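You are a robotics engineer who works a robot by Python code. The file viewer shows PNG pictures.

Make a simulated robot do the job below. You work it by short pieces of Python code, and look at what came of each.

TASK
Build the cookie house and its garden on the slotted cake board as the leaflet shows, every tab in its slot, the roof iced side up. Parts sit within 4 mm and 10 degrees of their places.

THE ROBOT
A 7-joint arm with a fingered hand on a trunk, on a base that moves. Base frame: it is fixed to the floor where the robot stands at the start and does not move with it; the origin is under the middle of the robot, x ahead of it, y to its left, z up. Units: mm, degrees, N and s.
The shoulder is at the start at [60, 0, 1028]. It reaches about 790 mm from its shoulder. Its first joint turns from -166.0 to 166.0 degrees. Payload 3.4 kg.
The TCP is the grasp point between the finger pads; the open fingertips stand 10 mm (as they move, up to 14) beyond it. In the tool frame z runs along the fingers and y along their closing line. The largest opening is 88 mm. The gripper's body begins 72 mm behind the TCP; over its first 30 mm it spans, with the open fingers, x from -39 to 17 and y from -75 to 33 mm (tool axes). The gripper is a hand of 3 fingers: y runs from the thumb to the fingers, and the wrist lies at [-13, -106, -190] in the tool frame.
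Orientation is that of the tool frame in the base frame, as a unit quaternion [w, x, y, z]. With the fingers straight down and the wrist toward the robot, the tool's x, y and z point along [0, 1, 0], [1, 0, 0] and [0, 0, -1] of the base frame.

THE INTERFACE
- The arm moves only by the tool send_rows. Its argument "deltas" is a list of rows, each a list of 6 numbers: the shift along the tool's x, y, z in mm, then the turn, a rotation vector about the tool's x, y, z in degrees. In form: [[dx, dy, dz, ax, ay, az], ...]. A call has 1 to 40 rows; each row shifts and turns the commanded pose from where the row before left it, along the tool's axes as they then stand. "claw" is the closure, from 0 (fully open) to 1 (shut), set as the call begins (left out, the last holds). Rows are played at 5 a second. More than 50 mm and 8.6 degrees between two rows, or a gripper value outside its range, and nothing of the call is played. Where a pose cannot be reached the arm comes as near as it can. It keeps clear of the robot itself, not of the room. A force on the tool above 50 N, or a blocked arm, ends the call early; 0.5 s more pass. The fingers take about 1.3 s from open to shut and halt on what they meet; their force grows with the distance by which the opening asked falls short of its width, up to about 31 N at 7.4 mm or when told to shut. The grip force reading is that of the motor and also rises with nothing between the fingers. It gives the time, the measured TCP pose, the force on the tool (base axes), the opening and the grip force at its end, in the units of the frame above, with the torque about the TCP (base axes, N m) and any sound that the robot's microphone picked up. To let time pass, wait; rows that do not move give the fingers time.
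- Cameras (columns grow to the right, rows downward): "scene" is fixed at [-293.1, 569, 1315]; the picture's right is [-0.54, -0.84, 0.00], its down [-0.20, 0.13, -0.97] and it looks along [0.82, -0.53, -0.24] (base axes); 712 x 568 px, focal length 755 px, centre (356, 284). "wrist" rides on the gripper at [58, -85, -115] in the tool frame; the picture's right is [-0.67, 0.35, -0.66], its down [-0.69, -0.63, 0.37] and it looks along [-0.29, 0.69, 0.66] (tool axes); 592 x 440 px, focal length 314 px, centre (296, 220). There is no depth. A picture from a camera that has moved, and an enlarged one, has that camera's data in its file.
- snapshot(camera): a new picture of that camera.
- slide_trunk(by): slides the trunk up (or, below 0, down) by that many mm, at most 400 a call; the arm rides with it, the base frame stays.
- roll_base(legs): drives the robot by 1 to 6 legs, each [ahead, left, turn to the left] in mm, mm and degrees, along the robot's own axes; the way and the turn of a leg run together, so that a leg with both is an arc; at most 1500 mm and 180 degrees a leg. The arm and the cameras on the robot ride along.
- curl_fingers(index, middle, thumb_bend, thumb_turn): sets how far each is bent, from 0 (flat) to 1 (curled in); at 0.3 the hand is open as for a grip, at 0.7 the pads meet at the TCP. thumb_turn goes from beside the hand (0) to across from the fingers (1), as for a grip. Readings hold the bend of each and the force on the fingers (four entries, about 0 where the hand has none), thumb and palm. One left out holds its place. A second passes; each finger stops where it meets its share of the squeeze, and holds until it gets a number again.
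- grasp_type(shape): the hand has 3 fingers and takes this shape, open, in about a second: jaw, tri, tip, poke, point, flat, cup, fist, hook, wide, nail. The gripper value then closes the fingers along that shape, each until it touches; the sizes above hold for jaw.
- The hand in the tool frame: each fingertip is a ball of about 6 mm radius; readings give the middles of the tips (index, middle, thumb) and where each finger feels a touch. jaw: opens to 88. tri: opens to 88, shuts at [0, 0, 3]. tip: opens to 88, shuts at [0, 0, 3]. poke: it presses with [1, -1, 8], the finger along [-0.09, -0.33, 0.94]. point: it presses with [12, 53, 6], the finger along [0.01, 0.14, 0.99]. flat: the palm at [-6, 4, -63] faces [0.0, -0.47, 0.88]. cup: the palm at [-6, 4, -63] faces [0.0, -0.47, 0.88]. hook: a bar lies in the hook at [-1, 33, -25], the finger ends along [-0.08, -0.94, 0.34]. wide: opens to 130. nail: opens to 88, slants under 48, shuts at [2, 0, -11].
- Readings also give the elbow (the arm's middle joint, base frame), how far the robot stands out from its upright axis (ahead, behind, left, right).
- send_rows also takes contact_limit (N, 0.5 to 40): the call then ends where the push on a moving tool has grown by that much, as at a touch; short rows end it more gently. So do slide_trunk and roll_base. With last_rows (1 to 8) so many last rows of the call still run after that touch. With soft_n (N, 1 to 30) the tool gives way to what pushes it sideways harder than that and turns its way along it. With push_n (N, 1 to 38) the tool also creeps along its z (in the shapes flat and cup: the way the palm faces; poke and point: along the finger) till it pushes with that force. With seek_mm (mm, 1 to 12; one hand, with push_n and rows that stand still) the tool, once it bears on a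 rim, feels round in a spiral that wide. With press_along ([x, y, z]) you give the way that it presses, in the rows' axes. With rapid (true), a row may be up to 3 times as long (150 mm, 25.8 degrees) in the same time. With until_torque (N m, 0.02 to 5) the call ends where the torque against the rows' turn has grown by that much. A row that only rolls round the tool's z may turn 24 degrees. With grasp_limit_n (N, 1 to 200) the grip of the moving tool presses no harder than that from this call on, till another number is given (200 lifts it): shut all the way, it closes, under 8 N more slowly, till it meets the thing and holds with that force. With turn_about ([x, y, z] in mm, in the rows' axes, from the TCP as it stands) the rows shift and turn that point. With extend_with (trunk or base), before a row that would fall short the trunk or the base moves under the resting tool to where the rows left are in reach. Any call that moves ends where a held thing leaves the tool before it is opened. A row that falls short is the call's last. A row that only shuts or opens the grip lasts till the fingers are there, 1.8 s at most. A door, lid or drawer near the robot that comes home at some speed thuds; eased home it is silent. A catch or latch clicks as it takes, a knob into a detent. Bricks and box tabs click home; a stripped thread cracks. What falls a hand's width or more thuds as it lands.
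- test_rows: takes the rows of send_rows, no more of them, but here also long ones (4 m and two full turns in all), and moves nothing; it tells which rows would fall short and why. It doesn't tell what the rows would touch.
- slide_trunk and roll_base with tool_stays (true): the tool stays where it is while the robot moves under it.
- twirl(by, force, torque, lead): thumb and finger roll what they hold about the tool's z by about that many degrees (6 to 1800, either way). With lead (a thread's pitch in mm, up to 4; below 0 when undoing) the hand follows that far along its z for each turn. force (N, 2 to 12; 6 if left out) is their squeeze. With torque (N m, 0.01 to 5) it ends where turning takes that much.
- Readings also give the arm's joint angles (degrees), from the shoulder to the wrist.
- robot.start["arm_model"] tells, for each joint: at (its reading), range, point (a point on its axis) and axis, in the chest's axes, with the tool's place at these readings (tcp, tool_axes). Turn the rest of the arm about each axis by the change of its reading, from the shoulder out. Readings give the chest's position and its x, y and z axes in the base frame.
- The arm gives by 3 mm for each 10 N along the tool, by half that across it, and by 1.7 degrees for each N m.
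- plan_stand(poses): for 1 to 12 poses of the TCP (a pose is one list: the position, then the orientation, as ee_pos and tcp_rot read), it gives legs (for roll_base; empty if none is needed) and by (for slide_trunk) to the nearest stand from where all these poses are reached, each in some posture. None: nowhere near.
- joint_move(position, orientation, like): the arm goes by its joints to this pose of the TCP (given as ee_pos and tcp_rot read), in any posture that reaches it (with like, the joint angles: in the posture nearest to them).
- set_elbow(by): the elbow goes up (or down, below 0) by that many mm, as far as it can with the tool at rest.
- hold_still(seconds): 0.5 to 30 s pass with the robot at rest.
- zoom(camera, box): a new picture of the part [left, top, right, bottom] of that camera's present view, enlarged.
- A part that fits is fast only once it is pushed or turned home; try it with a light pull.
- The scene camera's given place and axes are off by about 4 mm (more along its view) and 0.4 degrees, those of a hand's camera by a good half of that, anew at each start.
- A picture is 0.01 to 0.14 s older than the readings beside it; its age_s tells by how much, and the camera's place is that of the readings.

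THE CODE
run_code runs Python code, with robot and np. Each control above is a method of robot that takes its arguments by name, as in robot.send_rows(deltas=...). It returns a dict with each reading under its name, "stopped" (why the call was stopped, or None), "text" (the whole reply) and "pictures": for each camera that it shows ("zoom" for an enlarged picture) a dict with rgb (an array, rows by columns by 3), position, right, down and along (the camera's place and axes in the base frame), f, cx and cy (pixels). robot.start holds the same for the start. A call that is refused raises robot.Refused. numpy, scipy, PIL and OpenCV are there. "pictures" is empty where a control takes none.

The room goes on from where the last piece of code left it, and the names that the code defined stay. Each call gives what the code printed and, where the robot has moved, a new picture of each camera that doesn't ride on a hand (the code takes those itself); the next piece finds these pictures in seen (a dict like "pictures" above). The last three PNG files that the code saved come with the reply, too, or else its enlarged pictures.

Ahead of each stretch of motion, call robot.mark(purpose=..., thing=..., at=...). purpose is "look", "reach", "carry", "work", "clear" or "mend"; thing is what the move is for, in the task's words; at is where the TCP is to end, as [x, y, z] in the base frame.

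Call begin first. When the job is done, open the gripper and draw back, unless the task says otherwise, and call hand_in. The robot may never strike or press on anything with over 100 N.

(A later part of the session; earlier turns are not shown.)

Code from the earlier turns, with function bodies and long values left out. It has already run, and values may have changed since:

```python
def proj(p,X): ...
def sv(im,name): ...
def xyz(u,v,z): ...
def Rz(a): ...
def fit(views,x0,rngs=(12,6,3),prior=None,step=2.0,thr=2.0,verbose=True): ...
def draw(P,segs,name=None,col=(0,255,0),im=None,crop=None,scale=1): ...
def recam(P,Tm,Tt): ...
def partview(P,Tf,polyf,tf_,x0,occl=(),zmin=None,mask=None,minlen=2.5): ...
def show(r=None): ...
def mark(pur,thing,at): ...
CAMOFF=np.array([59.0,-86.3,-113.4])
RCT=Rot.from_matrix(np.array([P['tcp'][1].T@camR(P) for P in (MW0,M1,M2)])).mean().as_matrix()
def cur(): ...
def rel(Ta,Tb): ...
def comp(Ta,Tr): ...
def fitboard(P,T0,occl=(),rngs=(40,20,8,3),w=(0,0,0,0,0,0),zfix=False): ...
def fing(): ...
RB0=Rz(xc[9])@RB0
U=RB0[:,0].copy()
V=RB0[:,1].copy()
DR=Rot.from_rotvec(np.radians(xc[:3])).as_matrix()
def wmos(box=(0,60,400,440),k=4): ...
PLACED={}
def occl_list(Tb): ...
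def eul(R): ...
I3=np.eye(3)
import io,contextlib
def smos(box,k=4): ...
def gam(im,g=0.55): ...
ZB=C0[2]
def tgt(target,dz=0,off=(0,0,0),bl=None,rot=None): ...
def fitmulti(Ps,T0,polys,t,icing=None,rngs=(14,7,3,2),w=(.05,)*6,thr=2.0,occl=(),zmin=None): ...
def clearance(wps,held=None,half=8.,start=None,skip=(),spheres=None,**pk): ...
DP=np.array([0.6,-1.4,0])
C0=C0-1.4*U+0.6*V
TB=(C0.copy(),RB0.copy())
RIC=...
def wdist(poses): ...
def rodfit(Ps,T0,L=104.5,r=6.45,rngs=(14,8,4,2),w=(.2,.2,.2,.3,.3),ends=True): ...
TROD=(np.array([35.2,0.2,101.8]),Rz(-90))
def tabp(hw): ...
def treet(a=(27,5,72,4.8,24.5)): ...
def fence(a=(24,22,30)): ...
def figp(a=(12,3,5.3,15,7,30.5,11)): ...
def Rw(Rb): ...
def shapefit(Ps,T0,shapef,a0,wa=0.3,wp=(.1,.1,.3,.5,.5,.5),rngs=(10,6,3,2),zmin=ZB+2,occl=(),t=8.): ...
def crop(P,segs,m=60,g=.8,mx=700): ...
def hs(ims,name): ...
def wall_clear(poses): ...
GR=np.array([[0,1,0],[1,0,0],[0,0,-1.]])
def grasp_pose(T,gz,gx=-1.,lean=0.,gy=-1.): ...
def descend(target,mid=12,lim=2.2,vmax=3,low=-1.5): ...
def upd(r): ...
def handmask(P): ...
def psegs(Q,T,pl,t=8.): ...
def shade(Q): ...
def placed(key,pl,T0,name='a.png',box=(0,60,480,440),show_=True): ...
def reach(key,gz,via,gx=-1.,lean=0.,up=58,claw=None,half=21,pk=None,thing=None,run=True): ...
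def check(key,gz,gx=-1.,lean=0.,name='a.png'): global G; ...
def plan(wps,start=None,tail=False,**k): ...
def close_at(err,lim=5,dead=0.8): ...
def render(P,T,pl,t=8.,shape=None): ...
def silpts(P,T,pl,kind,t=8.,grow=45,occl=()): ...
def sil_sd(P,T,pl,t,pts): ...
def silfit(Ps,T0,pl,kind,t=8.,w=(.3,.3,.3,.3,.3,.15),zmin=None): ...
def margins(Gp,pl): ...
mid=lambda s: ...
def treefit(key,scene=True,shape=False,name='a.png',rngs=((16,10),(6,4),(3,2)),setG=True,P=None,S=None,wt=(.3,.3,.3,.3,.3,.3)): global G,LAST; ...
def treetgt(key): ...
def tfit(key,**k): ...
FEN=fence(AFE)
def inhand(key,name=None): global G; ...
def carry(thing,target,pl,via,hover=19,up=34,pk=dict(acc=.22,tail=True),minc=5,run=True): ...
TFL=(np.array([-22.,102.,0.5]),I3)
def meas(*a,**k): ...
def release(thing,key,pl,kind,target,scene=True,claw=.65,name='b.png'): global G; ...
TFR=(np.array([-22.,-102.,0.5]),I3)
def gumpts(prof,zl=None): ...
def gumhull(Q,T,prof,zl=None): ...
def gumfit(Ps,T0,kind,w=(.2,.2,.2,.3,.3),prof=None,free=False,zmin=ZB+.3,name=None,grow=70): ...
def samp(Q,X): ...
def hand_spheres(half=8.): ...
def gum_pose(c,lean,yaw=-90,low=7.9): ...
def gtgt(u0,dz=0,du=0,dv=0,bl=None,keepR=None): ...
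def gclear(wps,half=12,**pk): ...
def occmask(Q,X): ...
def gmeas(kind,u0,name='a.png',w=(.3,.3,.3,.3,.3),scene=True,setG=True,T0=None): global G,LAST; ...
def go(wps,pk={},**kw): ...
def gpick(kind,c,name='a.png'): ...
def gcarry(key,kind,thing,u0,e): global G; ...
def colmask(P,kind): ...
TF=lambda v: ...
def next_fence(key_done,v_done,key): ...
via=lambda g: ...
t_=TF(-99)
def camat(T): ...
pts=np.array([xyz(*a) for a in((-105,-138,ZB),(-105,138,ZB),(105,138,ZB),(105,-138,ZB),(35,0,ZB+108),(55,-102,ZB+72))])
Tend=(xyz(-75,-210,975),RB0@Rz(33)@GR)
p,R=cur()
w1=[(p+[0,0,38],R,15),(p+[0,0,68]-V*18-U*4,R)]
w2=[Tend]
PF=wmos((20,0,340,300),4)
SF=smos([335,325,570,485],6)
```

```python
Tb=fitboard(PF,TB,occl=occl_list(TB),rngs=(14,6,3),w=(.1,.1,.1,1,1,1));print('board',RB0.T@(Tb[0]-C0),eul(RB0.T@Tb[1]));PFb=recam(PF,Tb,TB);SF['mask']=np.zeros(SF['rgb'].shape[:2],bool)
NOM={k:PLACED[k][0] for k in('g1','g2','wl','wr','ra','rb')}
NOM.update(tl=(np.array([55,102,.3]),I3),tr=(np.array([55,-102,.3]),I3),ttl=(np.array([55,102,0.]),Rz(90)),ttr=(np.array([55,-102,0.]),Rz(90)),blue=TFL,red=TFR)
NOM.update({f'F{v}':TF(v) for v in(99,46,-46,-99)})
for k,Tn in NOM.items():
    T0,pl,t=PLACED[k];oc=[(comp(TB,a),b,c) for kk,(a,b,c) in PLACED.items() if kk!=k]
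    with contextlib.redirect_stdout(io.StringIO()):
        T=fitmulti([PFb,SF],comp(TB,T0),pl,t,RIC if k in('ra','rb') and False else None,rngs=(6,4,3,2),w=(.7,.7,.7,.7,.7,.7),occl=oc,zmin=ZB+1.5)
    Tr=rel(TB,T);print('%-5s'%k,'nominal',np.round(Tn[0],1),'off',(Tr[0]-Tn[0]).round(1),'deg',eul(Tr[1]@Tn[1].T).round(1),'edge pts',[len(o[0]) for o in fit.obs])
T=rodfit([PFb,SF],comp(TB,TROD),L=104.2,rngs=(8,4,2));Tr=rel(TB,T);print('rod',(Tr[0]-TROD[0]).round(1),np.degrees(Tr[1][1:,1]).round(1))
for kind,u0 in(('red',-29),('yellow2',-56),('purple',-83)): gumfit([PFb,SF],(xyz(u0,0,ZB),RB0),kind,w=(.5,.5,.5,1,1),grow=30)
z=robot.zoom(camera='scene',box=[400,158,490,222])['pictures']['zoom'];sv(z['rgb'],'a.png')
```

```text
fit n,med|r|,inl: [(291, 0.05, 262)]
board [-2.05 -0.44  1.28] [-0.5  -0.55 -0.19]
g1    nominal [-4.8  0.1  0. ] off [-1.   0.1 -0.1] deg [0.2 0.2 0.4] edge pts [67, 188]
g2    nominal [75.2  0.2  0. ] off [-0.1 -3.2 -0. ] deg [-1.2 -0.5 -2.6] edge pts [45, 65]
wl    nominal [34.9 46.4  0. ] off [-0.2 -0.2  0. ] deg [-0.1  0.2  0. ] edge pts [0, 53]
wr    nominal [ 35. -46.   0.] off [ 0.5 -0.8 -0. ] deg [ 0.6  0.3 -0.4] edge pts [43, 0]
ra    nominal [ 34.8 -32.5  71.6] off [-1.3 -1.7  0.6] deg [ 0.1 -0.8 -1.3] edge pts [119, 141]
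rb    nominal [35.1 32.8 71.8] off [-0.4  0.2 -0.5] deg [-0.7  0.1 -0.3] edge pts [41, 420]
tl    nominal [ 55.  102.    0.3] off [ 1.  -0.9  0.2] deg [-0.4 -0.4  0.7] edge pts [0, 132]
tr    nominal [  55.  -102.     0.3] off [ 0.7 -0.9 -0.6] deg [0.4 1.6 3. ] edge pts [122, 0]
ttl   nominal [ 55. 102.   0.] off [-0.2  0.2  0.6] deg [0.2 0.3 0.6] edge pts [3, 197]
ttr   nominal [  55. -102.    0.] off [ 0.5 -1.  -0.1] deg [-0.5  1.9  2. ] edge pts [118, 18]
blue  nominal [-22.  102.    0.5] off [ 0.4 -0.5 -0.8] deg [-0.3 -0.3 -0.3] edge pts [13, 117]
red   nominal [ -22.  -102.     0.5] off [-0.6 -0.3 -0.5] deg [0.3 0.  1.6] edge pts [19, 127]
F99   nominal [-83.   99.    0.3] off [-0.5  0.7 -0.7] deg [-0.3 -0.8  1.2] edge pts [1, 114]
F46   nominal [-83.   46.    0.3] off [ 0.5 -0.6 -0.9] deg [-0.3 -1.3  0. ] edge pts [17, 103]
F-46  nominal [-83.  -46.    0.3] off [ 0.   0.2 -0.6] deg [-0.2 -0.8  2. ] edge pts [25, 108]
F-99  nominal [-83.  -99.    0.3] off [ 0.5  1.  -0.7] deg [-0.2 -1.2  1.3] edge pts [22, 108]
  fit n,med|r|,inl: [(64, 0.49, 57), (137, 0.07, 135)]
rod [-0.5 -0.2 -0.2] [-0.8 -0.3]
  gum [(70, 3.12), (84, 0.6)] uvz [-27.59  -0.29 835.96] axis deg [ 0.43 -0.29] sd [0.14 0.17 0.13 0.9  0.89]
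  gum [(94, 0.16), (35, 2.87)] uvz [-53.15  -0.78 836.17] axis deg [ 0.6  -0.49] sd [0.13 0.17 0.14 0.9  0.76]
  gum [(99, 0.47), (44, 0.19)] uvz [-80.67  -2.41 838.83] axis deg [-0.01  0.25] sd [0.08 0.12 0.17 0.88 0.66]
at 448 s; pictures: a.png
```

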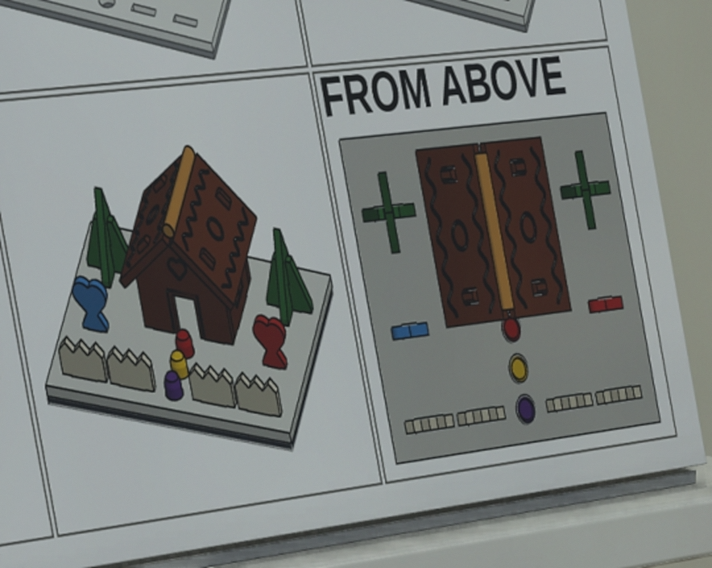

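```python
ims=[]
for kind,u0 in(('red',-29),('yellow2',-56),('purple',-83)):
    gumfit([SF],(xyz(u0,0,ZB),RB0),kind,w=(1.5,1.5,.1,1,1),grow=30);ims.append(gumfit.ims[0])
    gumfit([PF],(xyz(u0,0,ZB),RB0),kind,w=(.2,.2,2,1,1),grow=30)
hs(ims,'a.png')
def vdraw(Q,im):
    for k,Tn in NOM.items():
        _,pl,t=PLACED[k];T=comp(TB,Tn);oc=[(comp(TB,a),b,c) for kk,(a,b,c) in PLACED.items() if kk!=k]
        v=partview(Q,lambda x:T,lambda x:pl,lambda x:t,0,occl=oc,zmin=ZB+.2);out=[]
        for a,b in v['segs'](0):
            n=max(1,int(np.linalg.norm(b-a)/1.5));X=a+(b-a)*np.linspace(0,1,n+1)[:,None];ok=v['vis']((X[1:]+X[:-1])/2,Q);out+=[(X[i],X[i+1]) for i in range(n) if ok[i]]
        im=draw(Q,out,im=im,col=(255,255,0))
    return im
sv(vdraw(SF,gam(SF['rgb'].astype(float),.8)),'b.png');sv(vdraw(PF,gam(PF['rgb'].astype(float),.8)),'c.png')
```

```text
gum [(86, 0.95)] uvz [-28.36   0.38 836.26] axis deg [0.08 0.42] sd [0.42 0.54 0.31 0.95 0.92]
  gum [(72, 0.31)] uvz [-27.28   1.3  835.85] axis deg [-0.42  0.22] sd [0.35 0.49 0.49 0.94 0.88]
  gum [(51, 0.27)] uvz [-56.09  -0.09 836.57] axis deg [-0.14  0.19] sd [0.42 0.55 0.31 0.96 0.94]
  gum [(93, 0.11)] uvz [-54.68  -0.13 835.99] axis deg [ 0.27 -0.13] sd [0.28 0.46 0.47 0.91 0.77]
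  gum [(88, 0.28)] uvz [-82.59   0.23 836.39] axis deg [0.08 0.41] sd [0.39 0.55 0.31 0.91 0.84]
  gum [(98, 0.36)] uvz [-81.41   0.86 835.79] axis deg [ 0.24 -0.04] sd [0.23 0.47 0.48 0.94 0.77]
at 448 s; pictures: a.png, b.png, c.png
```

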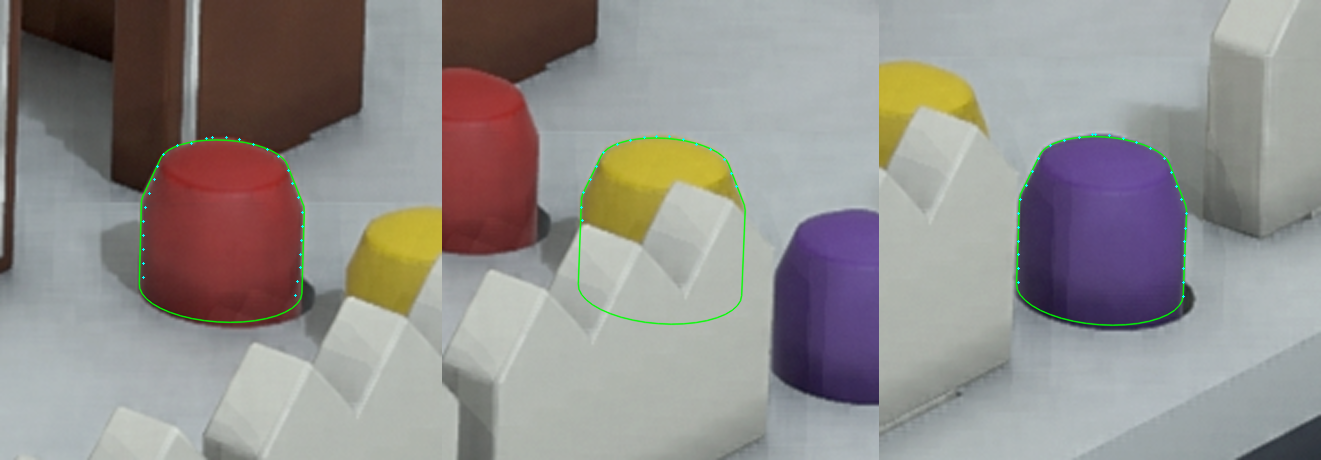

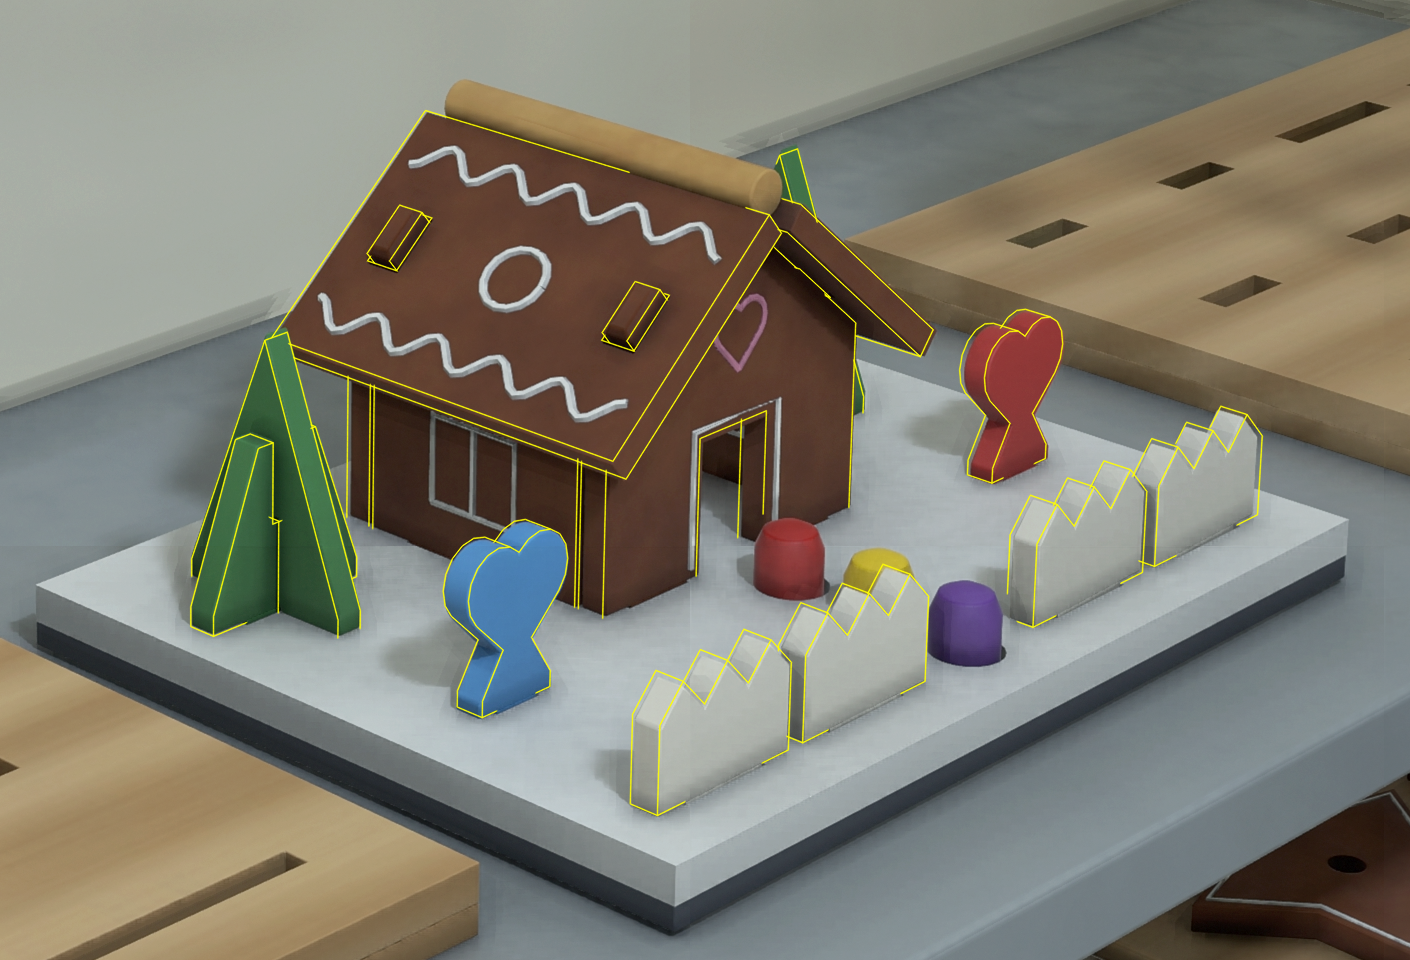

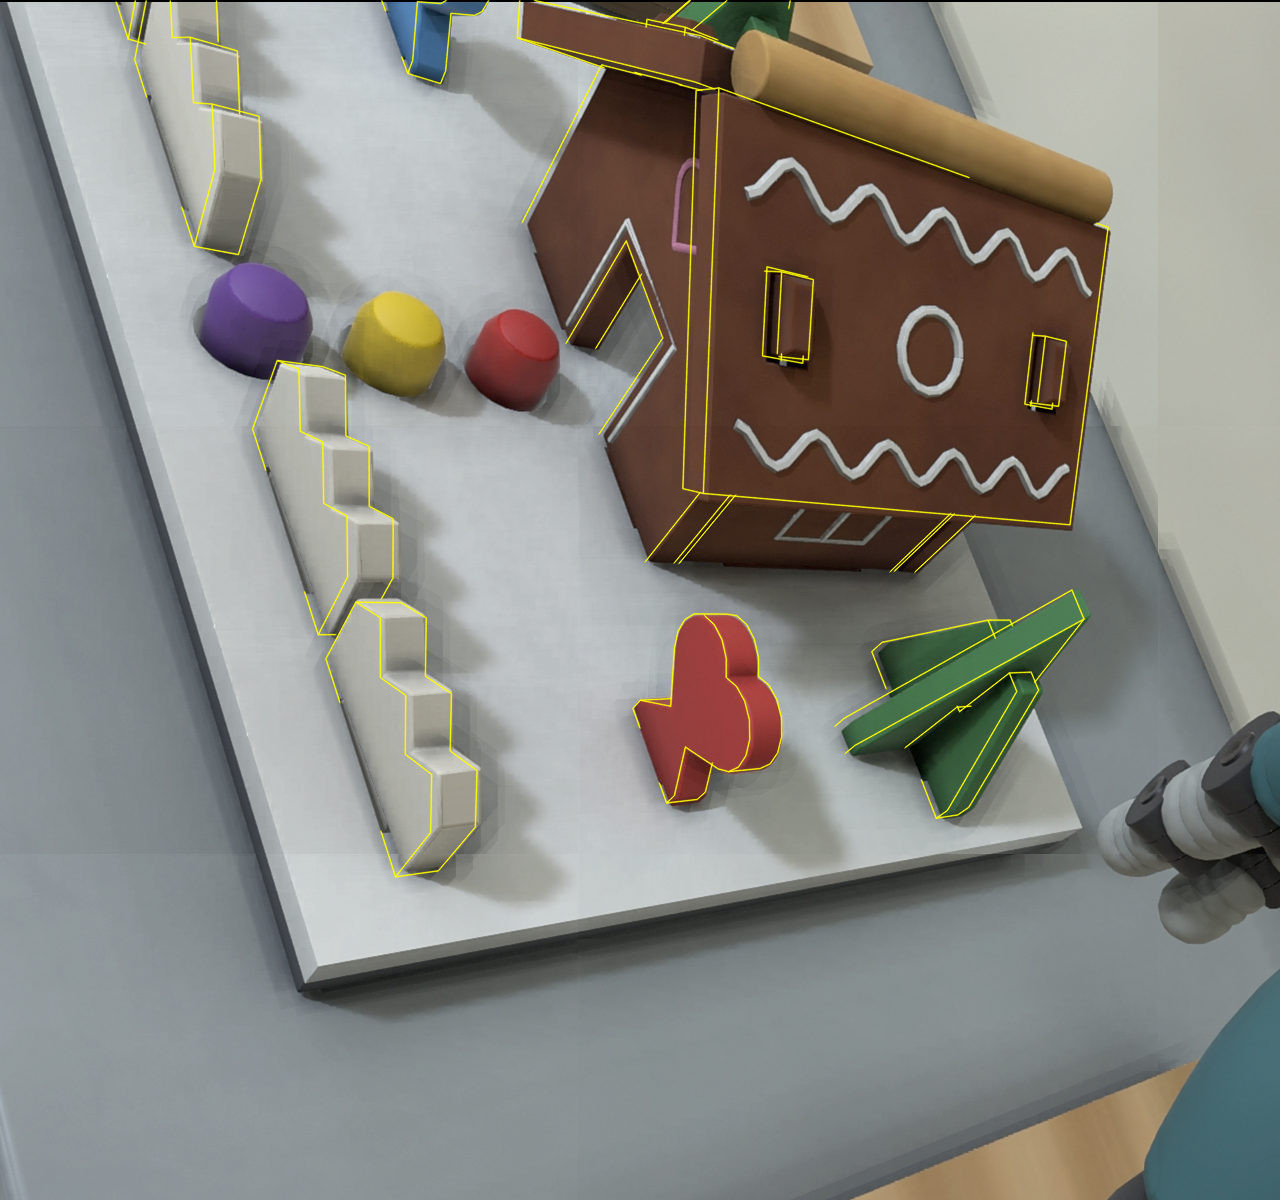

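Request:
hand_in()

```text
Handed in.
```

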